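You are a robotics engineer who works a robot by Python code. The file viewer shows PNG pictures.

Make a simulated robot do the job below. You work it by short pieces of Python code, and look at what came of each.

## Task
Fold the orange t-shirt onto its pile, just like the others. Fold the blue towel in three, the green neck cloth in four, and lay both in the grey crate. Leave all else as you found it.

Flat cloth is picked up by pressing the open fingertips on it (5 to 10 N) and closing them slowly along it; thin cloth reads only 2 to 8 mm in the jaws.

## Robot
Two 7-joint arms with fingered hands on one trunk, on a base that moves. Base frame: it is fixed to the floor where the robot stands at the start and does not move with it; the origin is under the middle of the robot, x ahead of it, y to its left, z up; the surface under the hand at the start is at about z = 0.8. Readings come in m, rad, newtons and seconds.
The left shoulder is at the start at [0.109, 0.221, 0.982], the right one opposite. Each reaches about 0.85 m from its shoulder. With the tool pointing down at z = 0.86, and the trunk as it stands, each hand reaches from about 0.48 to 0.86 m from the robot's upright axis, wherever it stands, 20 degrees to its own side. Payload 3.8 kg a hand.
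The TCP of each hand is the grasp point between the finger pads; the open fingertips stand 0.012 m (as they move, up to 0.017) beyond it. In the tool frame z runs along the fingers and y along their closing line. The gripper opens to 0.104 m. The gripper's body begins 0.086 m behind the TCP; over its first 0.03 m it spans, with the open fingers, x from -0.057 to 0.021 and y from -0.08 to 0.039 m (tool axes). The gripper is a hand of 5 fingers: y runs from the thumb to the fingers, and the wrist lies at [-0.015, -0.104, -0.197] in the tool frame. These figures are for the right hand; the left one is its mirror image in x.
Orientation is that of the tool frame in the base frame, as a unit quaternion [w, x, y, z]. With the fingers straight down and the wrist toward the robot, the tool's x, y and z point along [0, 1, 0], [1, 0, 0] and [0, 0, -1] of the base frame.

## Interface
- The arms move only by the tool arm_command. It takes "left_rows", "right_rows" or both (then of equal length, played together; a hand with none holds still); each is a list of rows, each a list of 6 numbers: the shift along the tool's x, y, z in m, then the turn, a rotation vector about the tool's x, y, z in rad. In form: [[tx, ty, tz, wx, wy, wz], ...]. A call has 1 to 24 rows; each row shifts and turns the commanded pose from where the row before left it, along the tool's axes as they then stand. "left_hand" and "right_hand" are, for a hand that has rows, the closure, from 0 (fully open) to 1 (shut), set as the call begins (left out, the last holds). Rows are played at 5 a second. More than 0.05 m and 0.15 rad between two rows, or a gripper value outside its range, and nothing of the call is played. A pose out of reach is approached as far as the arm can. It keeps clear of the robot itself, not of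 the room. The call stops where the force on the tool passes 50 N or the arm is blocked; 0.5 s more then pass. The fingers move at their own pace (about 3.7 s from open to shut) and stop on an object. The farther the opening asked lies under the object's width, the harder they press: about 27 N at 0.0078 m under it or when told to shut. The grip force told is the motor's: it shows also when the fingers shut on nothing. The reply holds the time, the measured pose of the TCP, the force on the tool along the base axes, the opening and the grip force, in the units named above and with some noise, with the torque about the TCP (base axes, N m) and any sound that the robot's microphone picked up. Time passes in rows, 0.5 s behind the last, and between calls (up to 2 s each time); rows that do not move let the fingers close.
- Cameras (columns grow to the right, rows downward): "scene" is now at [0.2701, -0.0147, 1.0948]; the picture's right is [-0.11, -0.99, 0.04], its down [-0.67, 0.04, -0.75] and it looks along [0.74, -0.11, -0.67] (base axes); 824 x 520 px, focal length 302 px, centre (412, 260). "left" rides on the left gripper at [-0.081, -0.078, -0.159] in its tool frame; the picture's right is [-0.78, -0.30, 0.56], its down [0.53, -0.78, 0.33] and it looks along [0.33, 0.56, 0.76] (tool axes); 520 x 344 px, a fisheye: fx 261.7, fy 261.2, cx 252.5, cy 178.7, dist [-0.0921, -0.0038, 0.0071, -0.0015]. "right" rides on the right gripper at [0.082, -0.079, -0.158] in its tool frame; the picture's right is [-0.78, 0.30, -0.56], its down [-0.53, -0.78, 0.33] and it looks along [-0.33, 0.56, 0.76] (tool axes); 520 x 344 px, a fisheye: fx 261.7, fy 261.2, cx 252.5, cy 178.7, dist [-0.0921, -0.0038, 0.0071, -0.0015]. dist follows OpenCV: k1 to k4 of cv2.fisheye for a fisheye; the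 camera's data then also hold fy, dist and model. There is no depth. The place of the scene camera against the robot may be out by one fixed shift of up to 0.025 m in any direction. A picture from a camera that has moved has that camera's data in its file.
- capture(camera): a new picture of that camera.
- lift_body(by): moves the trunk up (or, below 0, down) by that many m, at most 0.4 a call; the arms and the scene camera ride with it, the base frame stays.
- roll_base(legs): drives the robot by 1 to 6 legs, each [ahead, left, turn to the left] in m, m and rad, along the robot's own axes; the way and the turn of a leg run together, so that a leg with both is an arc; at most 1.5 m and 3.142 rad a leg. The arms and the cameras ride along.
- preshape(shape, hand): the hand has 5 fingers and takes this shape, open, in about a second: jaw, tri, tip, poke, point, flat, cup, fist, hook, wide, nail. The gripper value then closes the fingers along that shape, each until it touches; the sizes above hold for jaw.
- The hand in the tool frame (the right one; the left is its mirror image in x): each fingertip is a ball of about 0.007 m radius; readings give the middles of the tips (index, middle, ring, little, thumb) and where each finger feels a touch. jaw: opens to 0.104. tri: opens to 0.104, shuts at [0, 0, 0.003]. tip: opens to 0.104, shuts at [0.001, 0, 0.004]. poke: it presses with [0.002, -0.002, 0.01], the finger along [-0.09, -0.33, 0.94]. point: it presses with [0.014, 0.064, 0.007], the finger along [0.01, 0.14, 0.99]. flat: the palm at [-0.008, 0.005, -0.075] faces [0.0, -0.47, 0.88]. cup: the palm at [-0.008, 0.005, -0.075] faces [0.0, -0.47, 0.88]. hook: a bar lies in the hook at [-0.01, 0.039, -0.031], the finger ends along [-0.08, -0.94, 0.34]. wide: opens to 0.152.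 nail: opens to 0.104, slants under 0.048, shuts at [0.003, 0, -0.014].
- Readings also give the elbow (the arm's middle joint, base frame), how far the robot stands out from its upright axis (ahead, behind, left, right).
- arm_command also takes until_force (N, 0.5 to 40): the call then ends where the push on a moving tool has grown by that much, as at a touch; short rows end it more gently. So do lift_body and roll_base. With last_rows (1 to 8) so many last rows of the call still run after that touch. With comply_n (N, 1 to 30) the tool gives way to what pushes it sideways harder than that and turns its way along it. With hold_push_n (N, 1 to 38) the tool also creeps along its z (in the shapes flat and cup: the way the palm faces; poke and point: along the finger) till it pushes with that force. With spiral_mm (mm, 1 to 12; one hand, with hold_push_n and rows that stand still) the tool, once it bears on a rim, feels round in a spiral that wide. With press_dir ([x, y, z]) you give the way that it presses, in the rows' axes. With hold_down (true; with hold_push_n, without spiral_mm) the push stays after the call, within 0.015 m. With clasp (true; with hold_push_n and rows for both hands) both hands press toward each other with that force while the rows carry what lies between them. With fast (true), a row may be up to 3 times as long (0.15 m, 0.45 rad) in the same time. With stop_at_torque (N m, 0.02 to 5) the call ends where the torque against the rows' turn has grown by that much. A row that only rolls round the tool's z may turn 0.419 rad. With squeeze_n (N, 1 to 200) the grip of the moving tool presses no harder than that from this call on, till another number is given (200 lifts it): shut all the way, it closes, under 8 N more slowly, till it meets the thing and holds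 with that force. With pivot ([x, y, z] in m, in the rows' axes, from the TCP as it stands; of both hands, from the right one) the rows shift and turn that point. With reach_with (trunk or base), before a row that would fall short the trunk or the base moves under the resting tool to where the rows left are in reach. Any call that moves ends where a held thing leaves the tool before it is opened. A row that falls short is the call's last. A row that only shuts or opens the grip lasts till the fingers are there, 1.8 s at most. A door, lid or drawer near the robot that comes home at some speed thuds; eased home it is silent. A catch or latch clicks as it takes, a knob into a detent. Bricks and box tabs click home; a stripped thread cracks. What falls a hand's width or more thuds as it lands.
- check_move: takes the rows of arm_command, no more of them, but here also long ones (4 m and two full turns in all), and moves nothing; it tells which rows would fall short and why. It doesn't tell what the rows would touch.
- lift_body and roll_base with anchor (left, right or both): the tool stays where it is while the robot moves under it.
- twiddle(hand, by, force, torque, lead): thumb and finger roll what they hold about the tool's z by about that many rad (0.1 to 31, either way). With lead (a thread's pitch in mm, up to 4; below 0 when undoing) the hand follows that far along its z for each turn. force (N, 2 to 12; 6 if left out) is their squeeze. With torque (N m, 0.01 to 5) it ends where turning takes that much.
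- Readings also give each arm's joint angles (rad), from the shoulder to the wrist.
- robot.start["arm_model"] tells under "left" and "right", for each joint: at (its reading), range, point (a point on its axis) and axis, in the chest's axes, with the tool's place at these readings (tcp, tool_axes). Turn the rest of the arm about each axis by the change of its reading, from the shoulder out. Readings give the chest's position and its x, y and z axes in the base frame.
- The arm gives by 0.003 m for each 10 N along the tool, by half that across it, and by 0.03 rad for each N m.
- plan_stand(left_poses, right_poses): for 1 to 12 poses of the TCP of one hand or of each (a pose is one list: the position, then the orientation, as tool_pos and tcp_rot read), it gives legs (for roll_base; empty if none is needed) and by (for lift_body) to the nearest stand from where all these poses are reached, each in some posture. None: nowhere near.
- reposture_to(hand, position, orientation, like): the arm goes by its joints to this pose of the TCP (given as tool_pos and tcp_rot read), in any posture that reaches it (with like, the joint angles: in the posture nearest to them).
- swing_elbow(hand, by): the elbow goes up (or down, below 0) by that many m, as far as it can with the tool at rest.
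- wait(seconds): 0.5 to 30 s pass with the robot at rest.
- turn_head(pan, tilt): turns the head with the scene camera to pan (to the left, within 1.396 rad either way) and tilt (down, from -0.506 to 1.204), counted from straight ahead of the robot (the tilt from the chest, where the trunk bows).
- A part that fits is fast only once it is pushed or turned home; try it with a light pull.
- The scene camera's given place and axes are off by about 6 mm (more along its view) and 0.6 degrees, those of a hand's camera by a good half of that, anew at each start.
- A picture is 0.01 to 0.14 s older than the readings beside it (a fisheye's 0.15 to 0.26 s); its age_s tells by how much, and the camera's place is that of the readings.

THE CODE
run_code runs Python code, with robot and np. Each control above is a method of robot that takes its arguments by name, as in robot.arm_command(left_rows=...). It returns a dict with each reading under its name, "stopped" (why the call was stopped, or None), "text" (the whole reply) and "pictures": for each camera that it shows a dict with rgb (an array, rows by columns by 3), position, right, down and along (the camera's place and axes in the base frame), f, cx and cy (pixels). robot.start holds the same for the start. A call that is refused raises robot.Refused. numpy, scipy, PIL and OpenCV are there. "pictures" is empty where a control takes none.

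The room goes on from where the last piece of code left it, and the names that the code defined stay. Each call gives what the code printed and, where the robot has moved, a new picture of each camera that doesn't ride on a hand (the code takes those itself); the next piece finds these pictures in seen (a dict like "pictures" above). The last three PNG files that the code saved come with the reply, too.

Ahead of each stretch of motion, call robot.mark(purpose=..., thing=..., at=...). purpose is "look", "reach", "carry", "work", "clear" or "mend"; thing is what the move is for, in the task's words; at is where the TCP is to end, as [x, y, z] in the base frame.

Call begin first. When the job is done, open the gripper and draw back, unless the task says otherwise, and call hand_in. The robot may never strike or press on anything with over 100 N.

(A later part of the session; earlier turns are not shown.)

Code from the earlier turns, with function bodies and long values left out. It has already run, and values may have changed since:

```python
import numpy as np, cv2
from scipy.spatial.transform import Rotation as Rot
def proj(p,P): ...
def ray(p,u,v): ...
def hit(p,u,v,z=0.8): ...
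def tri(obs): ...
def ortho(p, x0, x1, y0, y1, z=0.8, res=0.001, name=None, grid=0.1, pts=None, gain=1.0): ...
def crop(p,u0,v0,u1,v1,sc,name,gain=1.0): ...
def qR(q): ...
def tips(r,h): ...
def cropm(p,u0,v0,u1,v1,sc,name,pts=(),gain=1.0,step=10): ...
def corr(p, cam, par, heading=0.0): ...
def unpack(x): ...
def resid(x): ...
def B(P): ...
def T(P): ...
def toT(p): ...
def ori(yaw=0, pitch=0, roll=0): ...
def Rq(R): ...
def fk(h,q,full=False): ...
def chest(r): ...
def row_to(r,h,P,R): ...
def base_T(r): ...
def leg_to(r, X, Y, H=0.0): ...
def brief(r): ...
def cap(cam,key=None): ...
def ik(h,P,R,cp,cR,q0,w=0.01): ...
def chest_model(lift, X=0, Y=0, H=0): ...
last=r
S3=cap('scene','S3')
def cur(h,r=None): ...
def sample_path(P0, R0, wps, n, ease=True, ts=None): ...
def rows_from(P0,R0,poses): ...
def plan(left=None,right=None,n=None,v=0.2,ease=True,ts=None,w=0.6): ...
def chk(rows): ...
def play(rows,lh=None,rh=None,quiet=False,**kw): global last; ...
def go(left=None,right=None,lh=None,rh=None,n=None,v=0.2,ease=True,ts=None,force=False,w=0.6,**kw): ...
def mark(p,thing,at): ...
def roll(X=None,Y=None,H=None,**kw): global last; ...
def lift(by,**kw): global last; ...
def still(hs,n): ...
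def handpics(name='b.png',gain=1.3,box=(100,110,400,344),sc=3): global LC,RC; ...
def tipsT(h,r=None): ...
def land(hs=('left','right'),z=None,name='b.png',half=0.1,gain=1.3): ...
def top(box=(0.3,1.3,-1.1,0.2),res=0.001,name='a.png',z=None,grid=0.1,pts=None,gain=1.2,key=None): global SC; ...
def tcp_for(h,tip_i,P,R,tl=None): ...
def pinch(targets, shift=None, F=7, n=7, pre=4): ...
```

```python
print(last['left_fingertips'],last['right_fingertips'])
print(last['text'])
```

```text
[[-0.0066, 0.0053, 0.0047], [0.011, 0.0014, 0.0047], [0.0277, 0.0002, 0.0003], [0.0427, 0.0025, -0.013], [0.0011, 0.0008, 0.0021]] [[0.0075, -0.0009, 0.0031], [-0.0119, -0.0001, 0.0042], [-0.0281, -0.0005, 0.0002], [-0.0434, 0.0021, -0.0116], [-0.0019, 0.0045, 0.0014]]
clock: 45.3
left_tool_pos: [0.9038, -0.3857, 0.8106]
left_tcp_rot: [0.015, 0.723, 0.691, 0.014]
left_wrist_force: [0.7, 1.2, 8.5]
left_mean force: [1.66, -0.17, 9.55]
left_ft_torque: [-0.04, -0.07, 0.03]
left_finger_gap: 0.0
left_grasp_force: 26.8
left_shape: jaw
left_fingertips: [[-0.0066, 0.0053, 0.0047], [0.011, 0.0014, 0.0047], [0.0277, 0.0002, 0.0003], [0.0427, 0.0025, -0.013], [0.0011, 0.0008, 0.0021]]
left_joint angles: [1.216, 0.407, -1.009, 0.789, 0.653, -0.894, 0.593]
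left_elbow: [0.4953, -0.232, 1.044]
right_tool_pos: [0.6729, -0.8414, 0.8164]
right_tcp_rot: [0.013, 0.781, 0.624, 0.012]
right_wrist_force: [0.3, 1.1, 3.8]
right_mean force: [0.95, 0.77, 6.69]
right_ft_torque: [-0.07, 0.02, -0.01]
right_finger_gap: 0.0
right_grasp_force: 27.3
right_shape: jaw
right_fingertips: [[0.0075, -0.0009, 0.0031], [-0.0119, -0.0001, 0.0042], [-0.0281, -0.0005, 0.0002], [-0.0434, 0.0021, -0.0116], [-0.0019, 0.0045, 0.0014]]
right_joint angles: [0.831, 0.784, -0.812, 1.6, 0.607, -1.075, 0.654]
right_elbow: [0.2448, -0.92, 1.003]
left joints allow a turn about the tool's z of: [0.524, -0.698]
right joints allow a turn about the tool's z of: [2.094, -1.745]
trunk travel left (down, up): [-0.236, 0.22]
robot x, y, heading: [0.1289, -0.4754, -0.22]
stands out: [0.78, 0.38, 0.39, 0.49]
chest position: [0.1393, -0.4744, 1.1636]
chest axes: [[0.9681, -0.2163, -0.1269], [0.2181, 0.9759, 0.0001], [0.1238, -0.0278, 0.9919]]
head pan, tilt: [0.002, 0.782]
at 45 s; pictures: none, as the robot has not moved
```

```python
mark("mend","orange t-shirt",[0.964,-0.179,0.826])
go(left=[([0.966,-0.179,0.826],ori(10,1))],right=[([0.840,-0.674,0.833],ori(0,1))],n=2,quiet=True)
play(still(['left','right'],7),lh=0.58,rh=0.58)
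land(half=0.08)
```

```text
t 48.7 stopped: None base [ 0.2295 -0.4358 -0.0001] chest [ 0.241  -0.4321  1.1637] bow 0.126 trunk [-0.236, 0.22]
  left [ 0.9657 -0.1799  0.8199] F [ 0.1952  0.0436 -0.2   ] gap 0.0451 grip 0.1 q [1.239, 0.4, -1.002, 0.782, 0.675, -0.944, 0.565]
  right [ 0.84   -0.6752  0.8299] F [ 0.1194 -0.0758  0.1   ] gap 0.0414 grip 0.0 q [0.853, 0.791, -0.803, 1.616, 0.637, -1.119, 0.641]
  > left joints allow a turn about the tool's z of: [0.524, -0.698]
  > right joints allow a turn about the tool's z of: [2.094, -1.745]
at 49 s; pictures: scene, b.png
```

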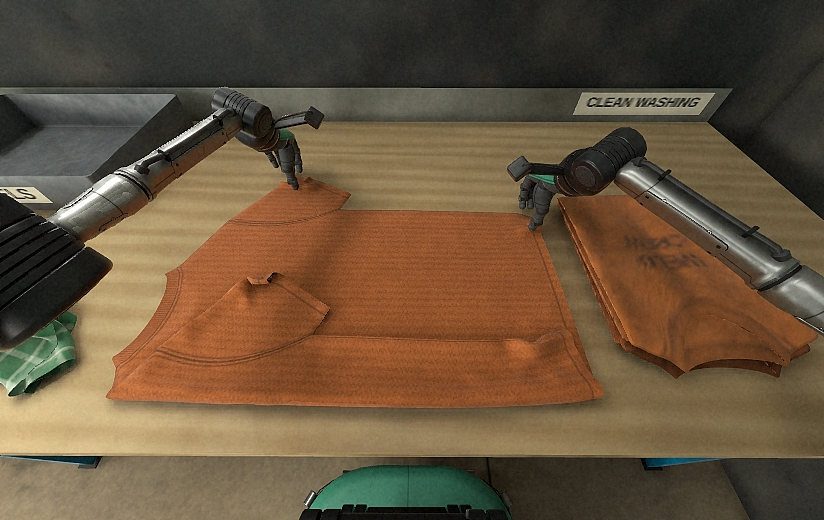

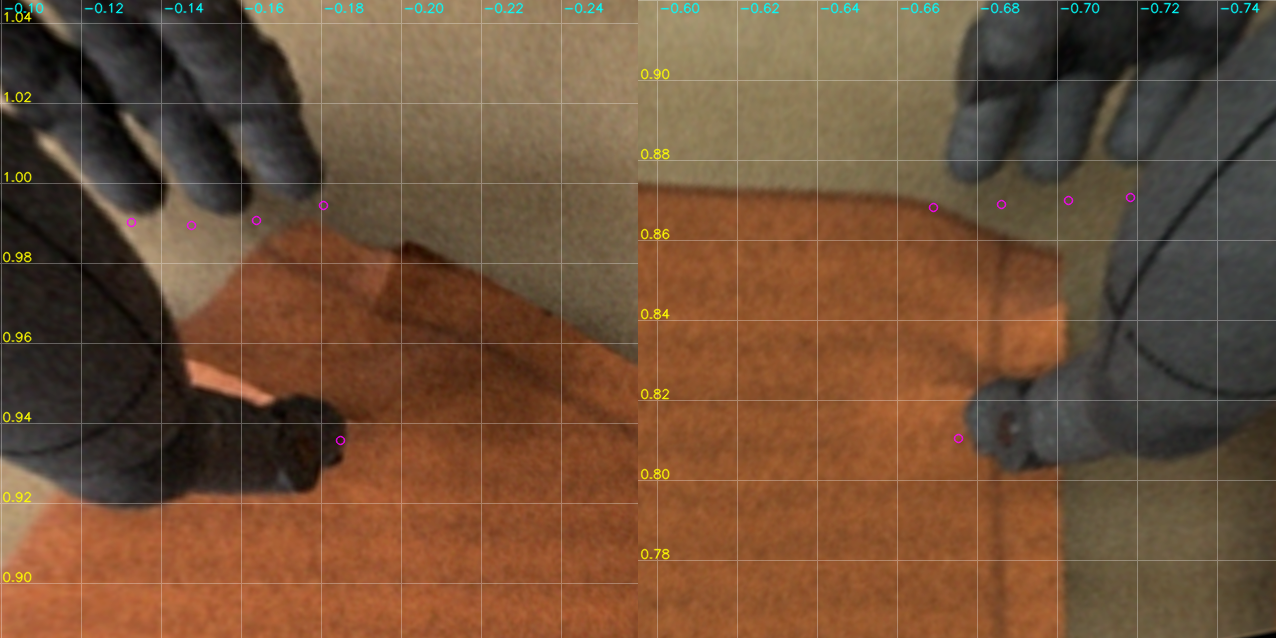

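```python
mark("reach","orange t-shirt",[0.958,-0.179,0.81])
pinch({'left':([0.958,-0.179,0.812],None),'right':([0.833,-0.673,0.819],None)},n=9)
print(last['left_fingertips'],last['right_fingertips'])
handpics(box=(140,140,380,320),sc=3)
```

```text
{'left': (array([ 0.9589, -0.1793,  0.8103]), 8.5), 'right': (array([ 0.8335, -0.6733,  0.8167]), 6.5)} None
t 54.1 stopped: None base [ 0.2295 -0.4358 -0.0001] chest [ 0.239  -0.4324  1.1638] bow 0.124 trunk [-0.236, 0.22]
  left [ 0.9572 -0.1787  0.8105] F [-1.6705  0.1389  7.    ] gap 0.0 grip 26.8 q [1.206, 0.422, -1.0, 0.827, 0.66, -0.939, 0.59]
  right [ 0.833  -0.6721  0.8174] F [-0.24    1.0735  7.1   ] gap 0.0 grip 26.9 q [0.82, 0.792, -0.806, 1.627, 0.609, -1.094, 0.661]
  > left joints allow a turn about the tool's z of: [0.524, -0.698]
  > right joints allow a turn about the tool's z of: [2.094, -1.745]
[[-0.0062, 0.0051, 0.0051], [0.0088, 0.0025, 0.0045], [0.0277, 0.0002, 0.0008], [0.0432, 0.001, -0.0118], [0.0002, -0.0091, 0.0036]] [[0.006, 0.0031, 0.0044], [-0.0134, 0.0036, 0.0047], [-0.0271, 0.0005, -0.0008], [-0.0429, 0.0019, -0.0119], [-0.0008, -0.0121, 0.0032]]
at 54 s; pictures: scene, b.png
```

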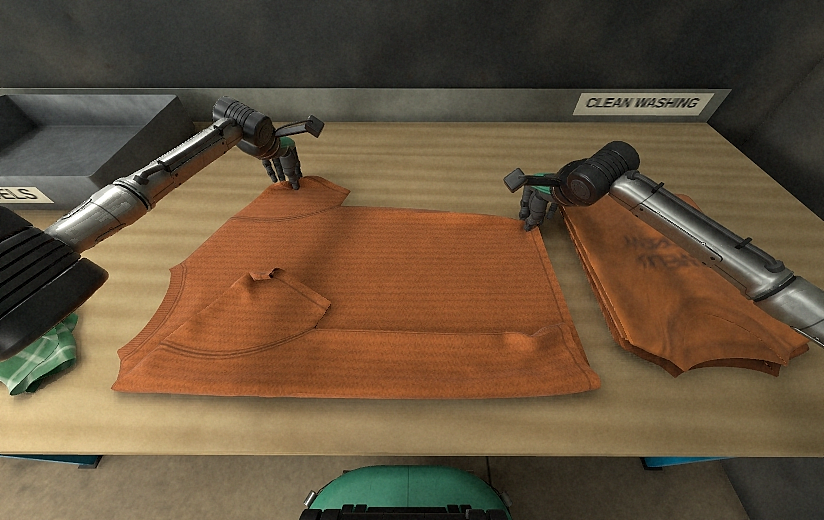

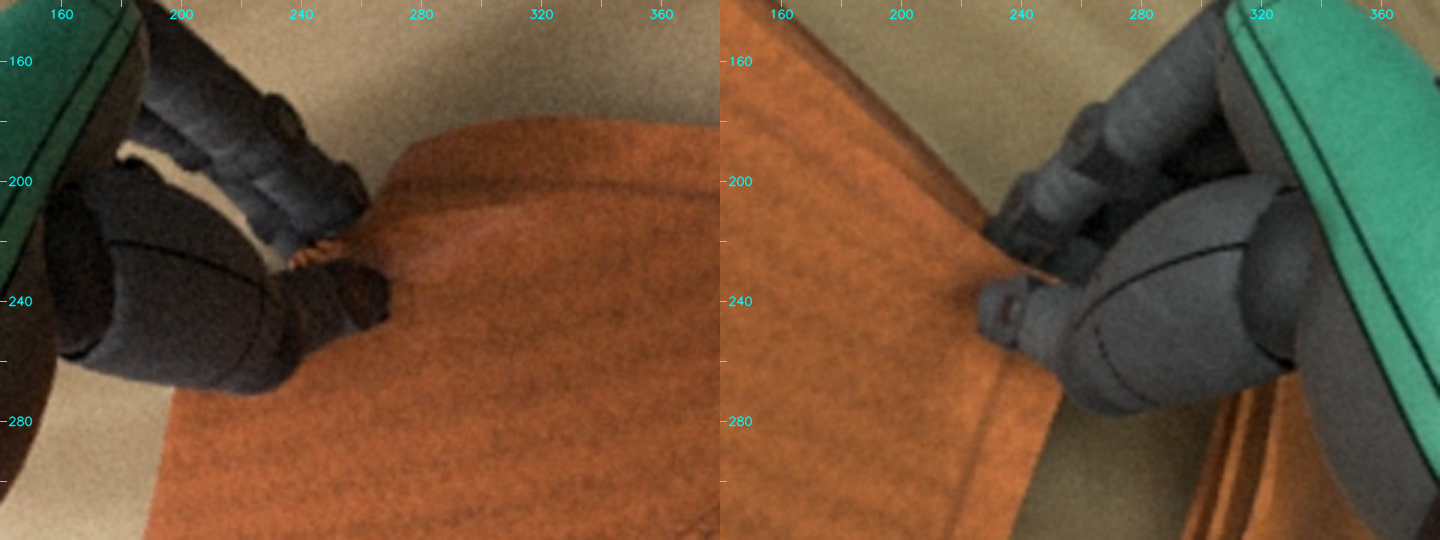

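```python
print(hit(cap('scene'),111,389,0.808),hit(SC if False else cap('scene'),360,398,0.808),hit(cap('scene'),598,388,0.808))
mark("work","orange t-shirt",[0.615,-0.18,0.845])
go(left=[([0.935,-0.179,0.875],ori(8,4)),([0.86,-0.179,0.95],ori(4,6)),([0.77,-0.179,0.972],ori(0,6)),([0.675,-0.18,0.935],ori(-6,3)),([0.625,-0.18,0.865],ori(-10,0))],
   right=[([0.826,-0.673,0.848],ori(0,3)),([0.80,-0.674,0.872],ori(0,7)),([0.77,-0.674,0.878],ori(0,10)),([0.74,-0.674,0.866],ori(0,12)),([0.724,-0.674,0.845],ori(0,12))],v=0.2,ts=[0.17,0.39,0.59,0.81,1.0])
_=top(box=(0.35,1.05,-0.9,0.1),z=0.808,res=0.0008,grid=0.05)
handpics(box=(40,40,400,344),sc=2)
```

```text
[ 0.5083 -0.0334  0.808 ] [ 0.4979 -0.3759  0.808 ] [ 0.5119 -0.7006  0.808 ]
t 57.6 stopped: None base [ 0.2295 -0.4358 -0.0001] chest [ 0.2411 -0.4324  1.1635] bow 0.126 trunk [-0.236, 0.22]
  left [ 0.6259 -0.1804  0.8619] F [ 0.1412 -0.1734 -0.1   ] gap 0.0 grip 27.1 q [0.693, 1.578, -0.948, 2.431, 0.747, -0.881, 0.969]
  right [ 0.7237 -0.6752  0.8405] F [-0.0333  0.6074  0.    ] gap 0.0 grip 27.1 q [0.45, 1.166, -0.696, 2.196, 0.344, -1.021, 1.061]
  > left joints allow a turn about the tool's z of: [3.84, -1.92]
  > right joints allow a turn about the tool's z of: [1.222, -3.84]
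at 58 s; pictures: scene, a.png, b.png
```

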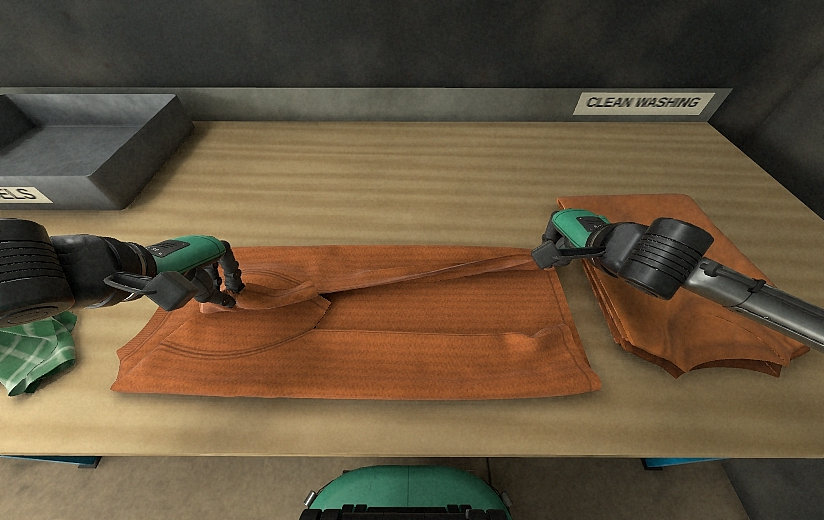

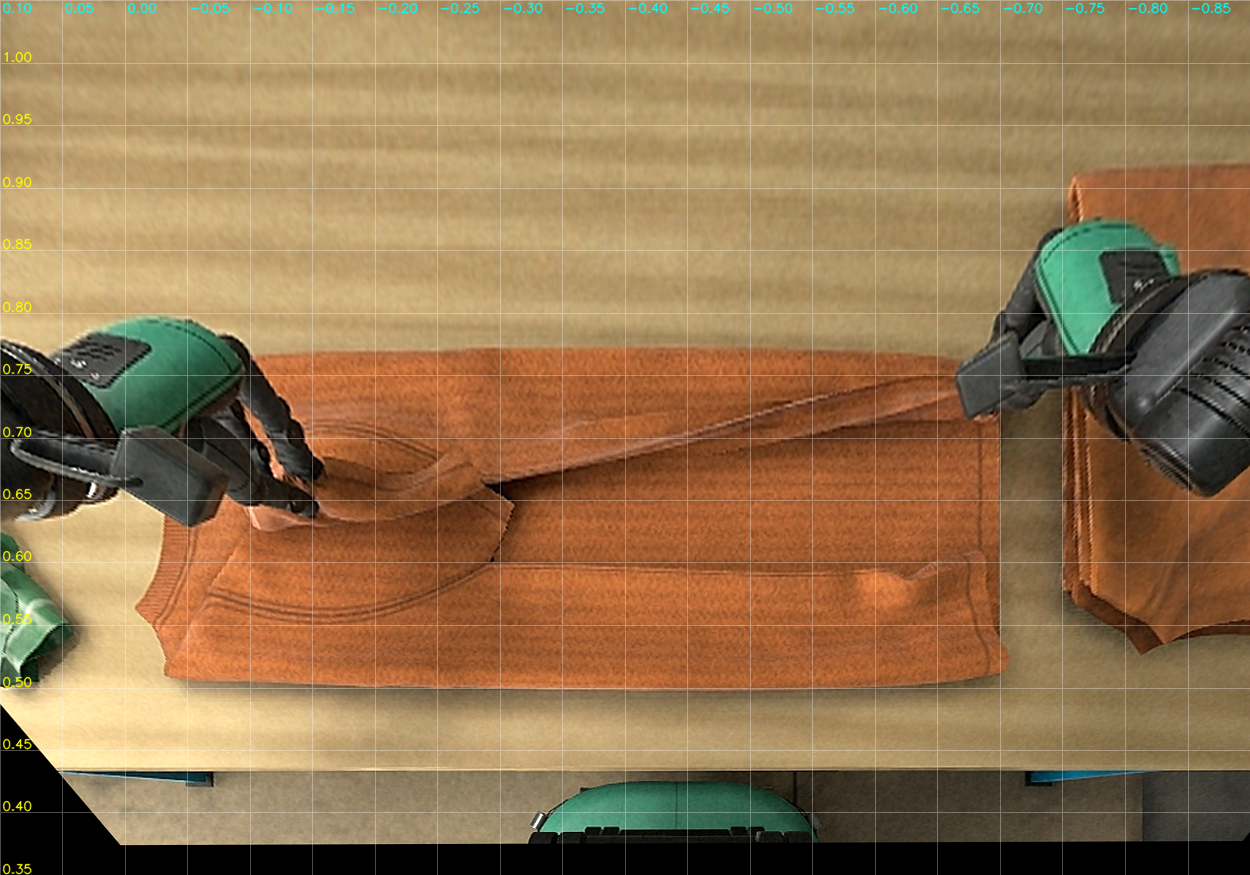

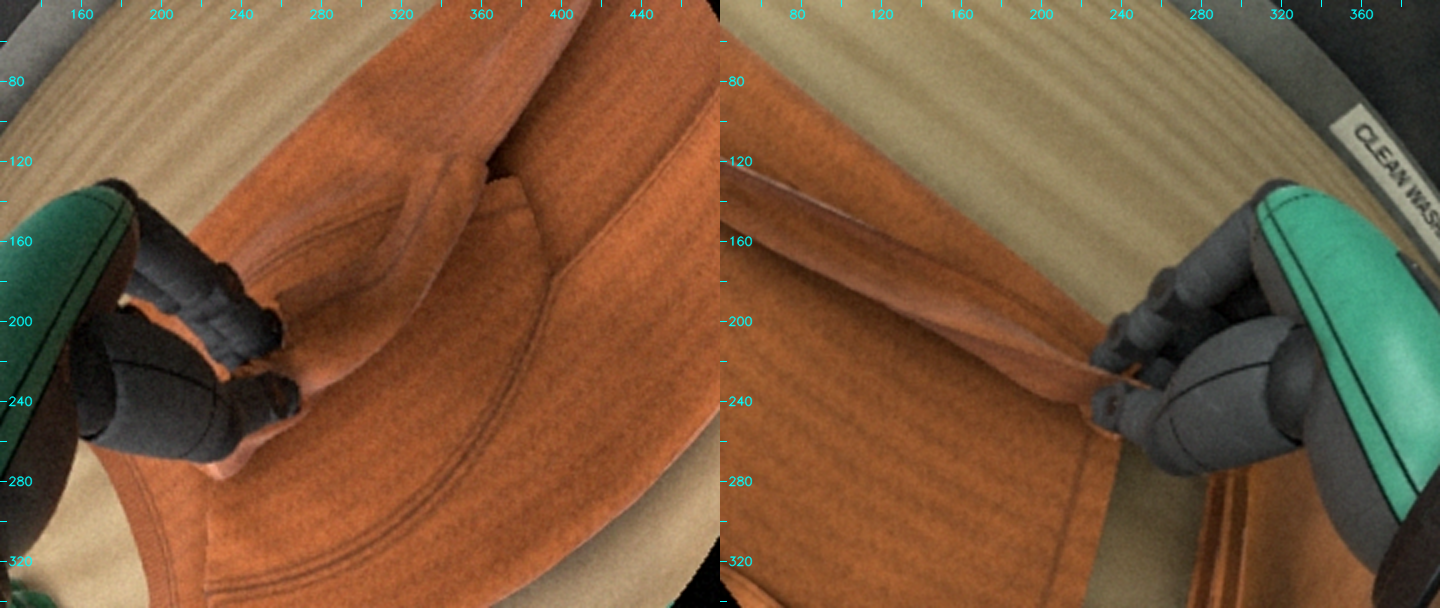

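```python
go(left=[([0.62,-0.18,0.84],ori(-10,-6))],right=[([0.742,-0.675,0.838],ori(0,2))],n=3,quiet=True)
mark("clear","orange t-shirt",[0.612,-0.18,0.84])
go(left=[([0.612,-0.18,0.84],ori(-10,-16))],right=[([0.738,-0.675,0.84],ori(0,-14))],n=7,lh=0.6,rh=0.6)
_=top(box=(0.35,1.05,-0.9,0.1),z=0.808,res=0.0008,grid=0.05)
handpics(box=(40,40,400,344),sc=2)
```

```text
t 61.1 stopped: None base [ 0.2295 -0.4358 -0.0001] chest [ 0.2415 -0.4324  1.1633] bow 0.126 trunk [-0.236, 0.22]
  left [ 0.6132 -0.1808  0.8397] F [ 0.271  0.163 -0.3  ] gap 0.041 grip 0.0 q [0.749, 1.389, -0.923, 2.288, 1.019, -1.173, 0.756]
  right [ 0.7387 -0.6744  0.84  ] F [ 0.1194 -0.0758 -0.1   ] gap 0.0406 grip 0.0 q [0.794, 0.932, -0.761, 1.862, 0.853, -1.4, 0.682]
  > left joints allow a turn about the tool's z of: [3.665, -2.094]
  > right joints allow a turn about the tool's z of: [2.793, -2.269]
at 61 s; pictures: scene, a.png, b.png
```

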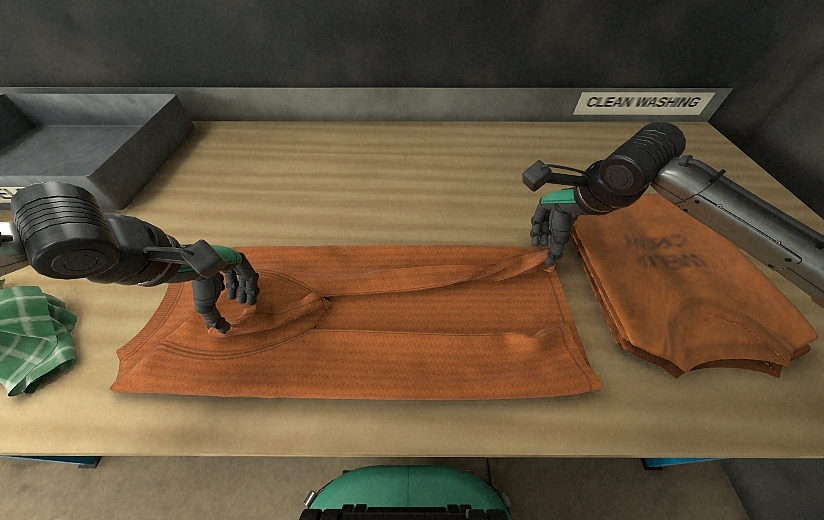

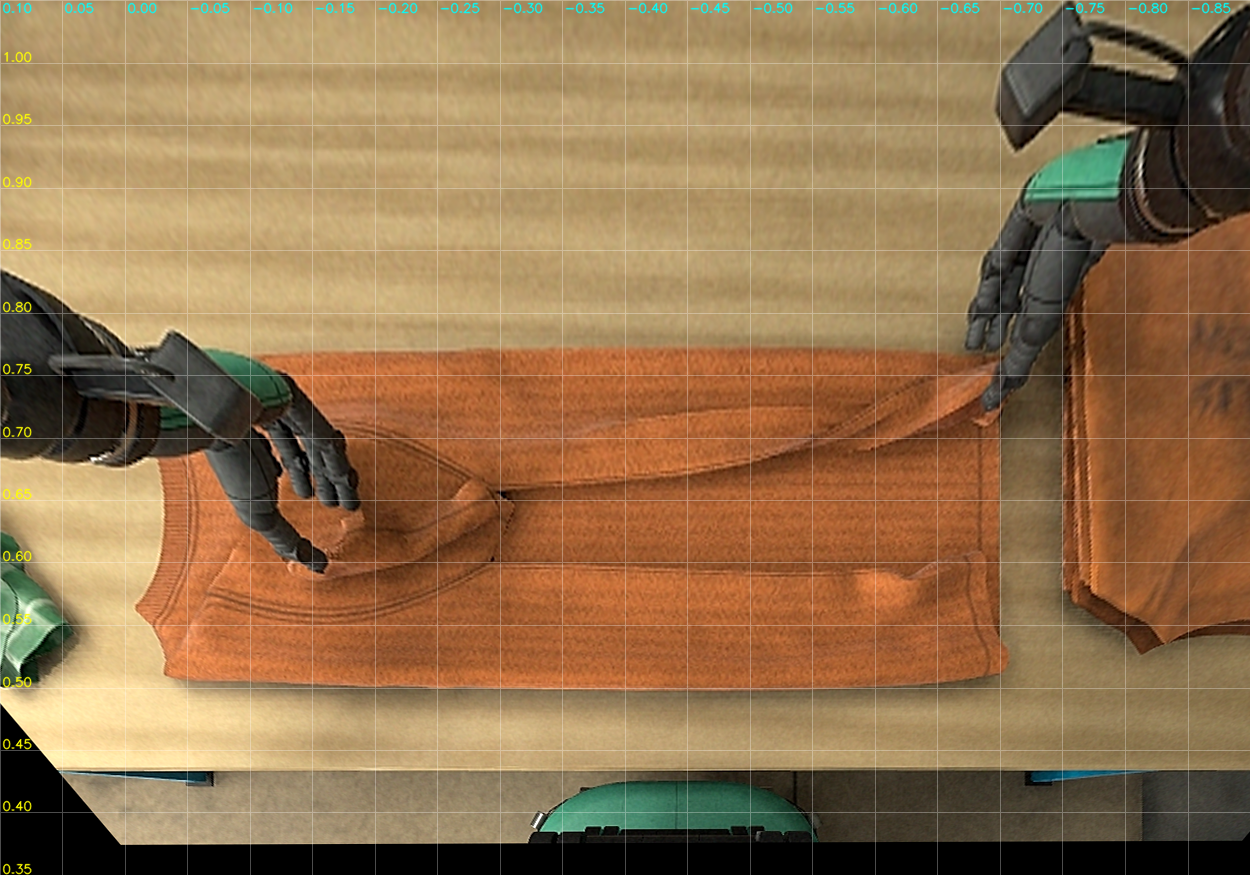

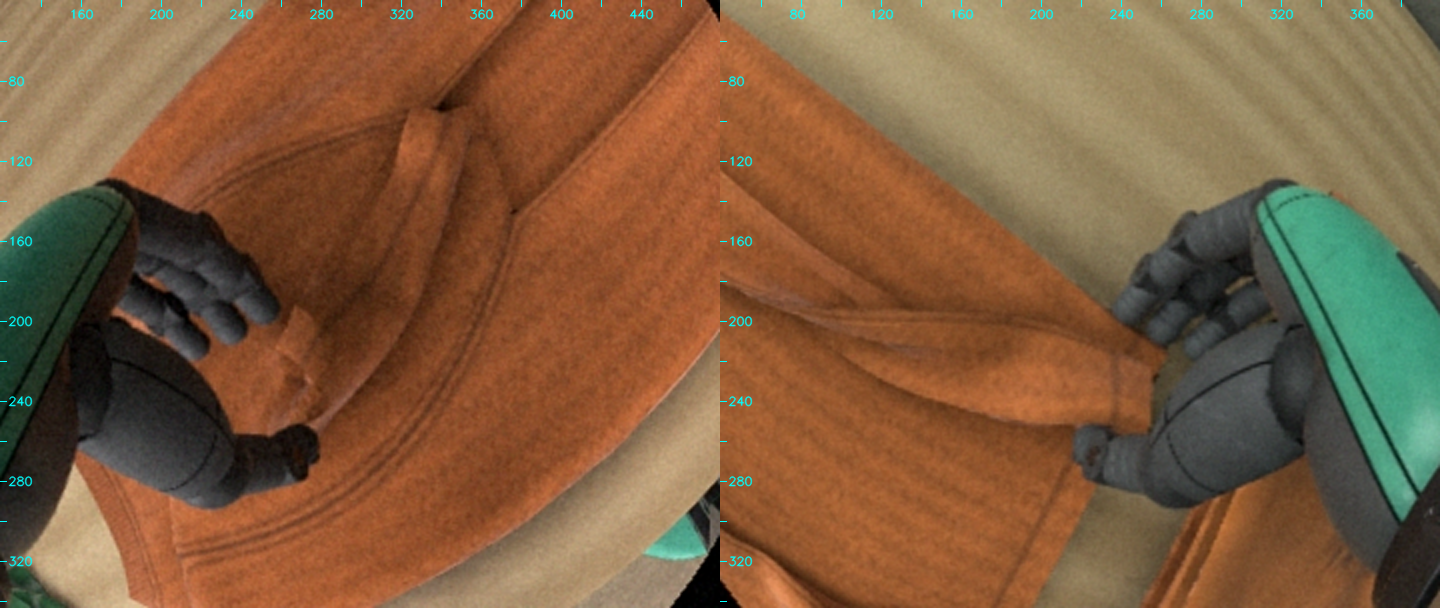

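```python
mark("work","orange t-shirt",[0.53,-0.215,0.865])
go(left=[([0.58,-0.196,0.840],ori(-8,-23)),([0.535,-0.215,0.843],ori(-6,-30)),([0.52,-0.22,0.868],ori(-6,-33))],
   right=[([0.70,-0.67,0.839],ori(0,-18)),([0.645,-0.667,0.839],ori(0,-22)),([0.62,-0.665,0.868],ori(0,-24))],n=12,ts=[0.33,0.75,1.0],ease=False)
_=top(box=(0.35,1.05,-0.9,0.1),z=0.808,res=0.0008,grid=0.05)
handpics(box=(40,40,400,344),sc=2)
```

```text
t 63.8 stopped: None base [ 0.2295 -0.4358 -0.0001] chest [ 0.241  -0.4324  1.1634] bow 0.125 trunk [-0.236, 0.22]
  left [ 0.5189 -0.2193  0.8685] F [ 0.1297  0.3364 -0.2   ] gap 0.041 grip 0.1 q [0.792, 1.312, -0.899, 2.449, 1.215, -1.55, 0.956]
  right [ 0.6192 -0.6655  0.8675] F [ 0.163 -0.271 -0.4  ] gap 0.0406 grip 0.1 q [0.675, 1.136, -0.681, 2.218, 1.04, -1.58, 0.862]
  > left joints allow a turn about the tool's z of: [3.84, -2.269]
  > right joints allow a turn about the tool's z of: [2.443, -3.665]
at 64 s; pictures: scene, a.png, b.png
```

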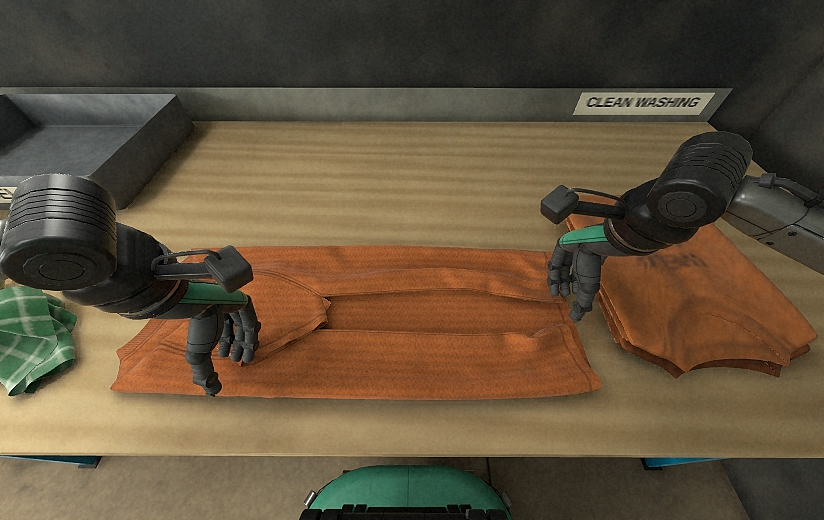

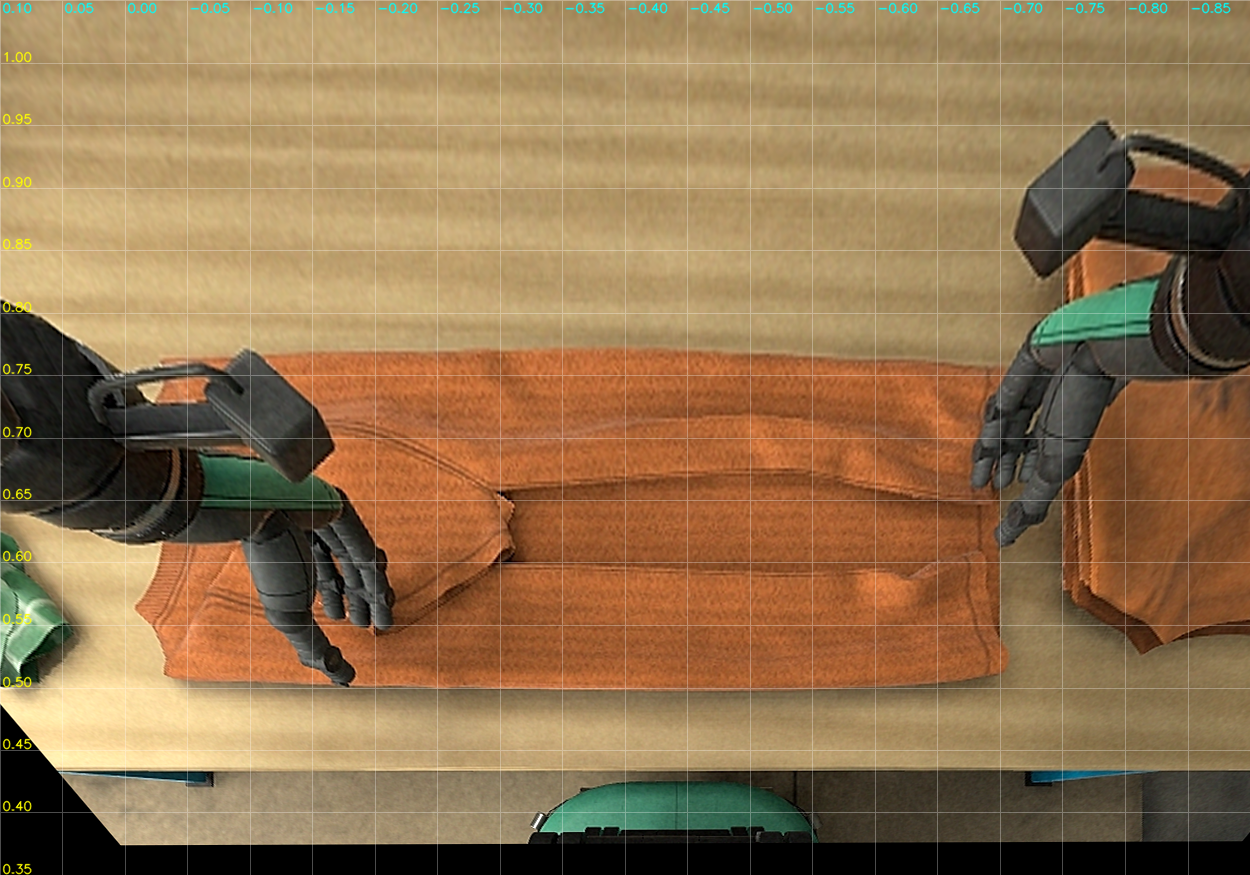

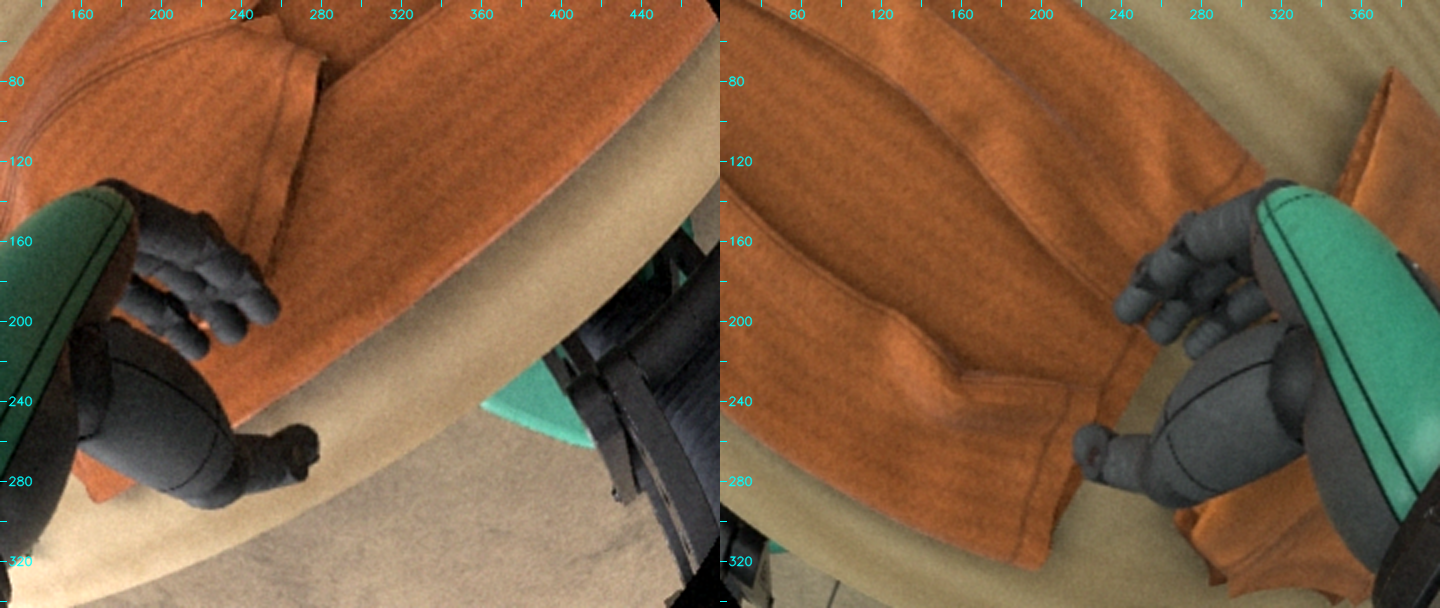

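```python
print('wall',hit(S3,665,365,0),hit(S3,757,519,0),'legs',hit(S3,624,398,0),hit(S3,127,396,0))
def hyp(base,left=None,right=None,dz=0.0):
    # check poses as if the base stood at base=(X,Y,Hdeg); long rows
    b=base_T(last); Rb=Rot.from_euler('z',b[2]); Rh=Rot.from_euler('z',base[2],degrees=True); Q=Rb*Rh.inv()
    f=lambda w:(np.array([b[0],b[1],0])+Q.apply(np.array(w[0])-[base[0],base[1],dz]),Q*w[1])
    rows={}
    for h,W in(('left',left),('right',right)):
        if W: rows[h]=rows_from(*cur(h),[f(w) for w in W])
    return chk(rows)
print(hyp((0.17,-0.53,0),left=[([0.56,-0.5,0.93],ori(-50)),([0.535,-0.662,0.815],ori(-90)),([0.535,-0.60,0.95],ori(-90,-10)),([0.535,-0.50,1.05],ori(-90,-15))],
 right=[([0.7,-0.68,0.93],ori(50)),([0.732,-0.662,0.815],ori(90)),([0.732,-0.60,0.95],ori(90,10)),([0.732,-0.50,1.05],ori(90,15))]))
print(hyp((0.17,-0.25,0),left=[([0.56,-0.25,0.93],ori(-50)),([0.535,-0.22,1.05],ori(-90,-15)),([0.535,-0.12,0.95],ori(-90,-10)),([0.535,-0.07,0.85],ori(-90,0)),([0.535,0.03,0.85],ori(-90,15))],
 right=[([0.7,-0.4,0.93],ori(50)),([0.732,-0.22,1.05],ori(90,15)),([0.732,-0.12,0.95],ori(90,10)),([0.732,-0.07,0.85],ori(90,10)),([0.732,0.03,0.85],ori(90,20))]))
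for H,Yb,Xb in((30,-0.62,0.15),(40,-0.66,0.15),(20,-0.55,0.17)):
  print(H,hyp((Xb,Yb,H),left=[([0.53,-0.33,0.9],ori(50)),([0.53,-0.33,0.82],ori(85,10)),([0.53,-0.25,1.2],ori(85,10))],right=[([0.7,-0.4,0.9],ori(60)),([0.745,-0.33,0.82],ori(95,10)),([0.745,-0.25,1.2],ori(95,10))]))
```

```text
wall [ 0.6125 -1.4799  0.    ] [ 0.1333 -1.5209  0.    ] legs [ 0.4852 -1.2577  0.    ] [0.4853 0.658  0.    ]
every row is in reach
right hand would fall short: row 5 (row 5: joint 2 at its end (1 is at the shoulder); short by 0.042 m and 0.07 rad; the last pose is in reach with the trunk moved by -0.15 m; with reach_with the robot looks for a place from which the rows are in reach)
30 right hand would fall short: row 3 (row 3: the arm is stretched; short by 0.078 m and 0.0 rad; no clear posture reaches the last pose from here; it does with the base 0.1 m ahead and 0.0 to the left; it does with the tool turned by [0.07, -0.506, -0.07] rad about the base axes; with reach_with the robot looks for a place from which the rows are in reach)
40 right hand would fall short: row 3 (row 3: the arm is stretched; short by 0.046 m and 0.0 rad; no clear posture reaches the last pose from here; it does with the base 0.1 m ahead and 0.0 to the left; it does with the tool turned by [-0.017, -0.524, -0.07] rad about the base axes; with reach_with the robot looks for a place from which the rows are in reach)
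20 right hand would fall short: row 3 (row 3: the arm is stretched; short by 0.029 m and 0.0 rad; no clear posture reaches the last pose from here; it does with the base 0.1 m ahead and 0.0 to the left; it does with the tool turned by [0.471, -0.244, 0.0] rad about the base axes; with reach_with the robot looks for a place from which the rows are in reach)
at 64 s; pictures: scene
```

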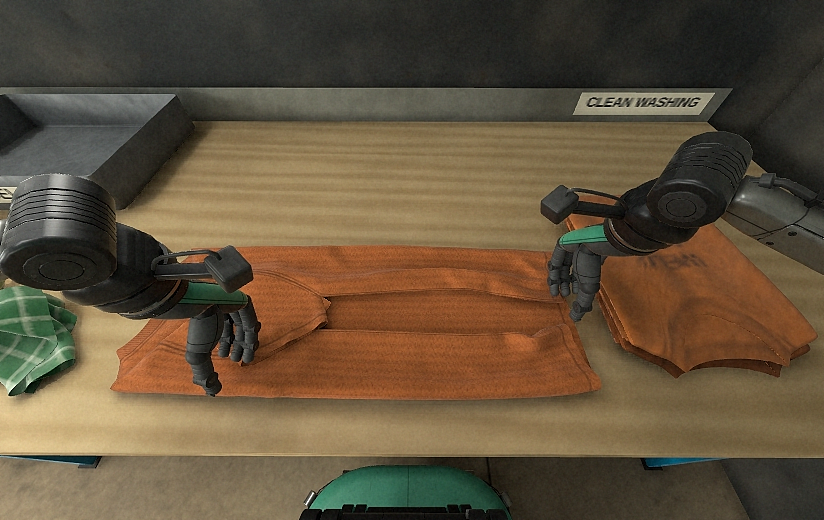

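```python
mark("reach","orange t-shirt",[0.535,-0.662,0.835])
go(left=[([0.57,-0.36,0.92],ori(-45,-12)),([0.595,-0.568,0.875],ori(-90,0))],right=[([0.70,-0.65,0.90],ori(40,-8)),([0.792,-0.568,0.875],ori(90,0))],lh=0.52,rh=0.52,v=0.25,w=0.74)
roll(X=0.17,Y=-0.53,H=0)
go(left=[([0.537,-0.662,0.838],ori(-90,0))],right=[([0.731,-0.662,0.84],ori(90,0))],v=0.12)
land(half=0.1,z=0.808)
```

```text
t 67.2 stopped: None base [ 0.2295 -0.4358 -0.0001] chest [ 0.2411 -0.4324  1.1631] bow 0.126 trunk [-0.236, 0.22]
  left [ 0.5958 -0.5689  0.8751] F [-0.1952 -0.0436  0.3   ] gap 0.0494 grip 0.1 q [1.063, 0.279, -1.204, 1.838, 1.136, -1.22, -0.213]
  right [ 0.7926 -0.5676  0.8749] F [0.2928 0.0654 0.1   ] gap 0.0477 grip 0.1 q [1.08, 0.55, -0.782, 1.264, 1.52, -1.482, -1.1]
  > left joints allow a turn about the tool's z of: [2.443, -2.967]
  > right joints allow a turn about the tool's z of: [4.189, -1.047]
t 68.9 stopped: None base [ 0.172  -0.5303  0.0009] chest [ 0.1803 -0.5275  1.1632] bow 0.125 trunk [-0.236, 0.221]
  left [ 0.5354 -0.6634  0.8751] F [-0.0976 -0.0218  0.3   ] gap 0.0494 grip 0.0 q [1.063, 0.281, -1.204, 1.838, 1.138, -1.222, -0.215]
  right [ 0.7321 -0.6631  0.875 ] F [-0.3686 -0.1848  0.1   ] gap 0.0477 grip 0.1 q [1.079, 0.552, -0.782, 1.265, 1.52, -1.48, -1.098]
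t 70.5 stopped: None base [ 0.1723 -0.53    0.0009] chest [ 0.1812 -0.5263  1.1633] bow 0.126 trunk [-0.236, 0.221]
  left [ 0.5375 -0.6613  0.8378] F [ 0.3146 -0.0321  0.1   ] gap 0.0494 grip 0.1 q [1.011, 0.29, -1.239, 1.794, 1.101, -1.157, -0.264]
  right [ 0.7315 -0.6614  0.8404] F [-0.0654  0.2928  0.1   ] gap 0.0477 grip 0.0 q [1.031, 0.538, -0.791, 1.232, 1.499, -1.433, -1.147]
  > left joints allow a turn about the tool's z of: [2.269, -1.745]
  > right joints allow a turn about the tool's z of: [2.618, -1.047]
at 70 s; pictures: scene, b.png
```

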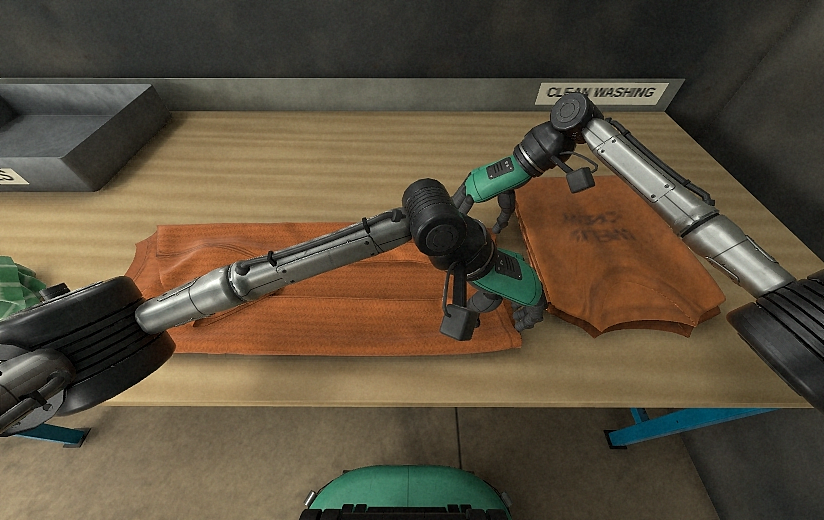

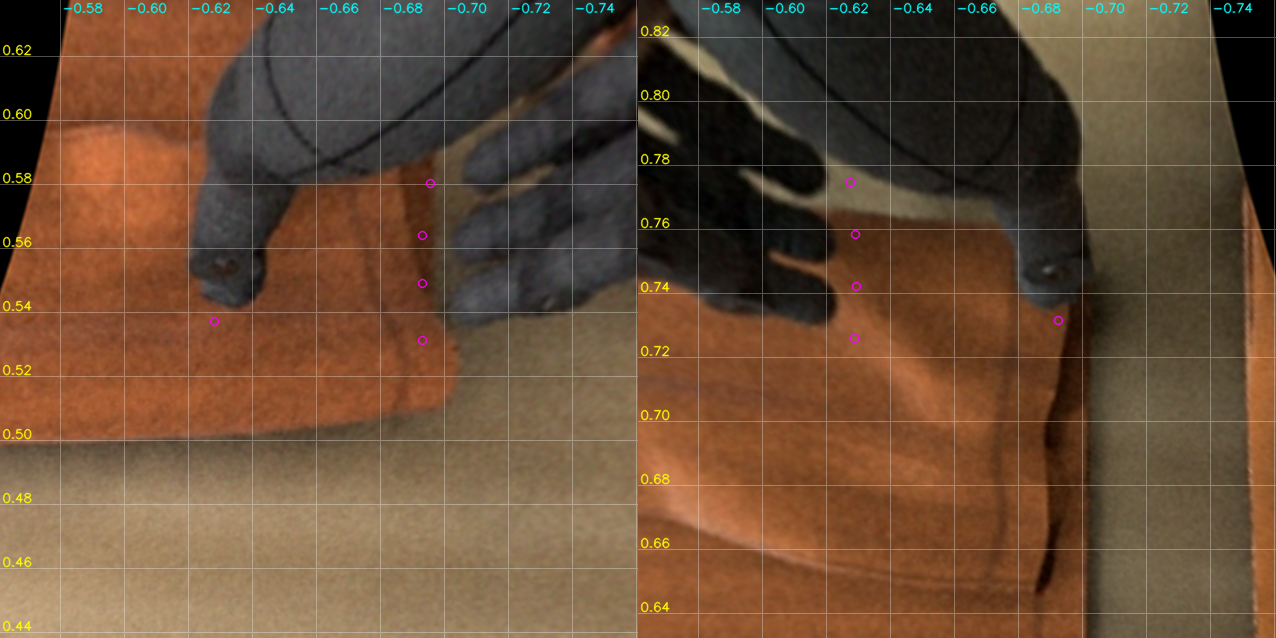

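```python
pinch({'left':([0.535,-0.659,0.818],None),'right':([0.733,-0.659,0.823],None)},n=10,F=8)
print(last['left_fingertips'],last['right_fingertips'])
handpics(box=(100,110,400,344),sc=3)
```

```text
{'left': (array([ 0.5351, -0.6592,  0.813 ]), 8.9), 'right': (array([ 0.7328, -0.6583,  0.8193]), 8.1)} None
t 76.8 stopped: None base [ 0.1723 -0.53    0.0009] chest [ 0.1798 -0.5256  1.1635] bow 0.125 trunk [-0.236, 0.221]
  left [ 0.5349 -0.6592  0.8141] F [0.6717 0.6625 8.2   ] gap 0.0 grip 26.7 q [0.97, 0.302, -1.26, 1.775, 1.073, -1.11, -0.295]
  right [ 0.7334 -0.657   0.8203] F [0.7578 1.1941 7.7   ] gap 0.0 grip 26.6 q [1.012, 0.515, -0.799, 1.194, 1.48, -1.398, -1.182]
  > left joints allow a turn about the tool's z of: [2.269, -1.92]
  > right joints allow a turn about the tool's z of: [2.793, -0.873]
[[-0.0067, 0.0054, 0.005], [0.0148, 0.0043, 0.0036], [0.0269, 0.0003, -0.0003], [0.0418, 0.0022, -0.0118], [-0.0015, -0.012, 0.003]] [[0.0066, 0.0038, 0.0053], [-0.0069, 0.0047, 0.0037], [-0.0275, -0.0012, 0.0], [-0.0428, 0.0024, -0.0119], [0.0015, -0.0141, 0.0045]]
at 77 s; pictures: scene, b.png
```

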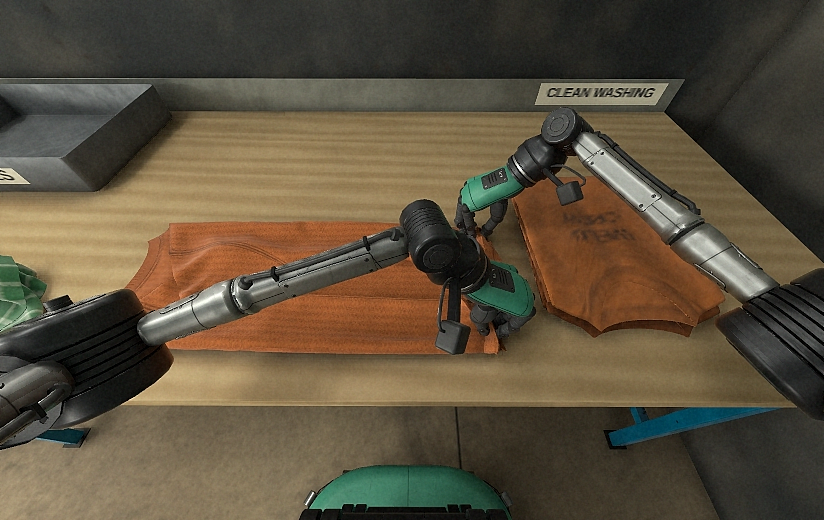

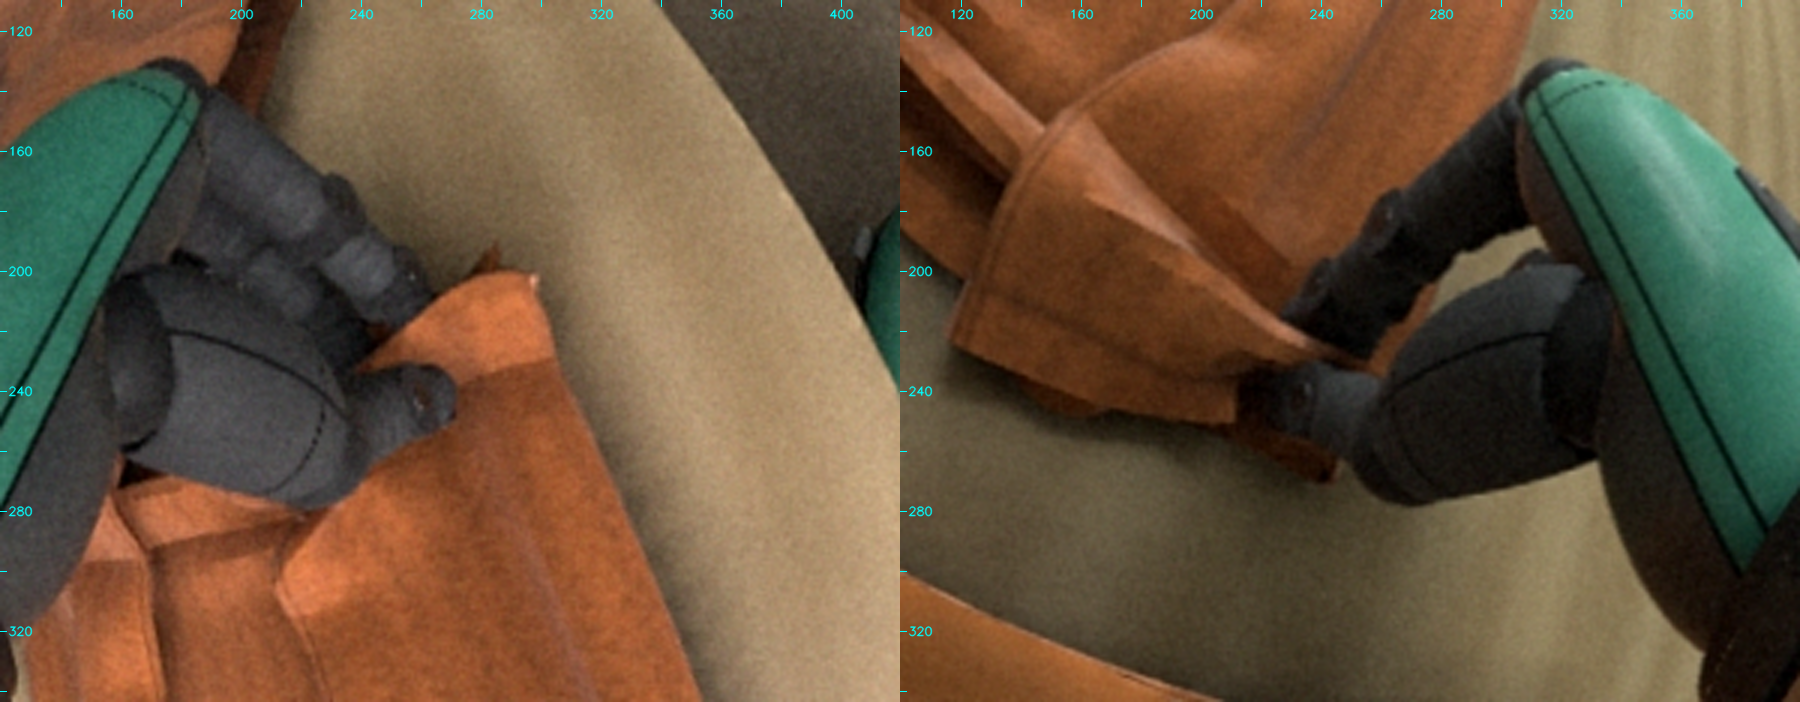

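```python
SC=cap('scene'); print(hit(SC,148,242,0.803),hit(SC,169,223,0.808))
mark("work","orange t-shirt",[0.535,-0.10,0.85])
go(left=[([0.535,-0.645,0.885],None),([0.535,-0.595,0.97],None),([0.535,-0.53,1.025],None)],right=[([0.733,-0.645,0.89],None),([0.733,-0.595,0.975],None),([0.733,-0.53,1.03],None)],v=0.2)
handpics(box=(0,0,520,344),sc=2)
```

```text
[ 0.7207 -0.0266  0.803 ] [ 0.7676 -0.047   0.808 ]
t 79.7 stopped: None base [ 0.1723 -0.53    0.0009] chest [ 0.1811 -0.5265  1.1631] bow 0.126 trunk [-0.236, 0.221]
  left [ 0.5353 -0.5302  1.0211] F [ 1.2584 -0.1286 -0.6   ] gap 0.0 grip 27.1 q [1.182, 0.592, -0.845, 2.122, 1.534, -1.499, -0.209]
  right [ 0.7326 -0.5314  1.0248] F [-0.6728  0.2595 -0.2   ] gap 0.0 grip 27.3 q [1.384, 0.271, -0.81, 1.215, 1.478, -1.6, -0.764]
  > left joints allow a turn about the tool's z of: [2.793, -3.665]
  > right joints allow a turn about the tool's z of: [3.316, -0.698]
at 80 s; pictures: scene
```

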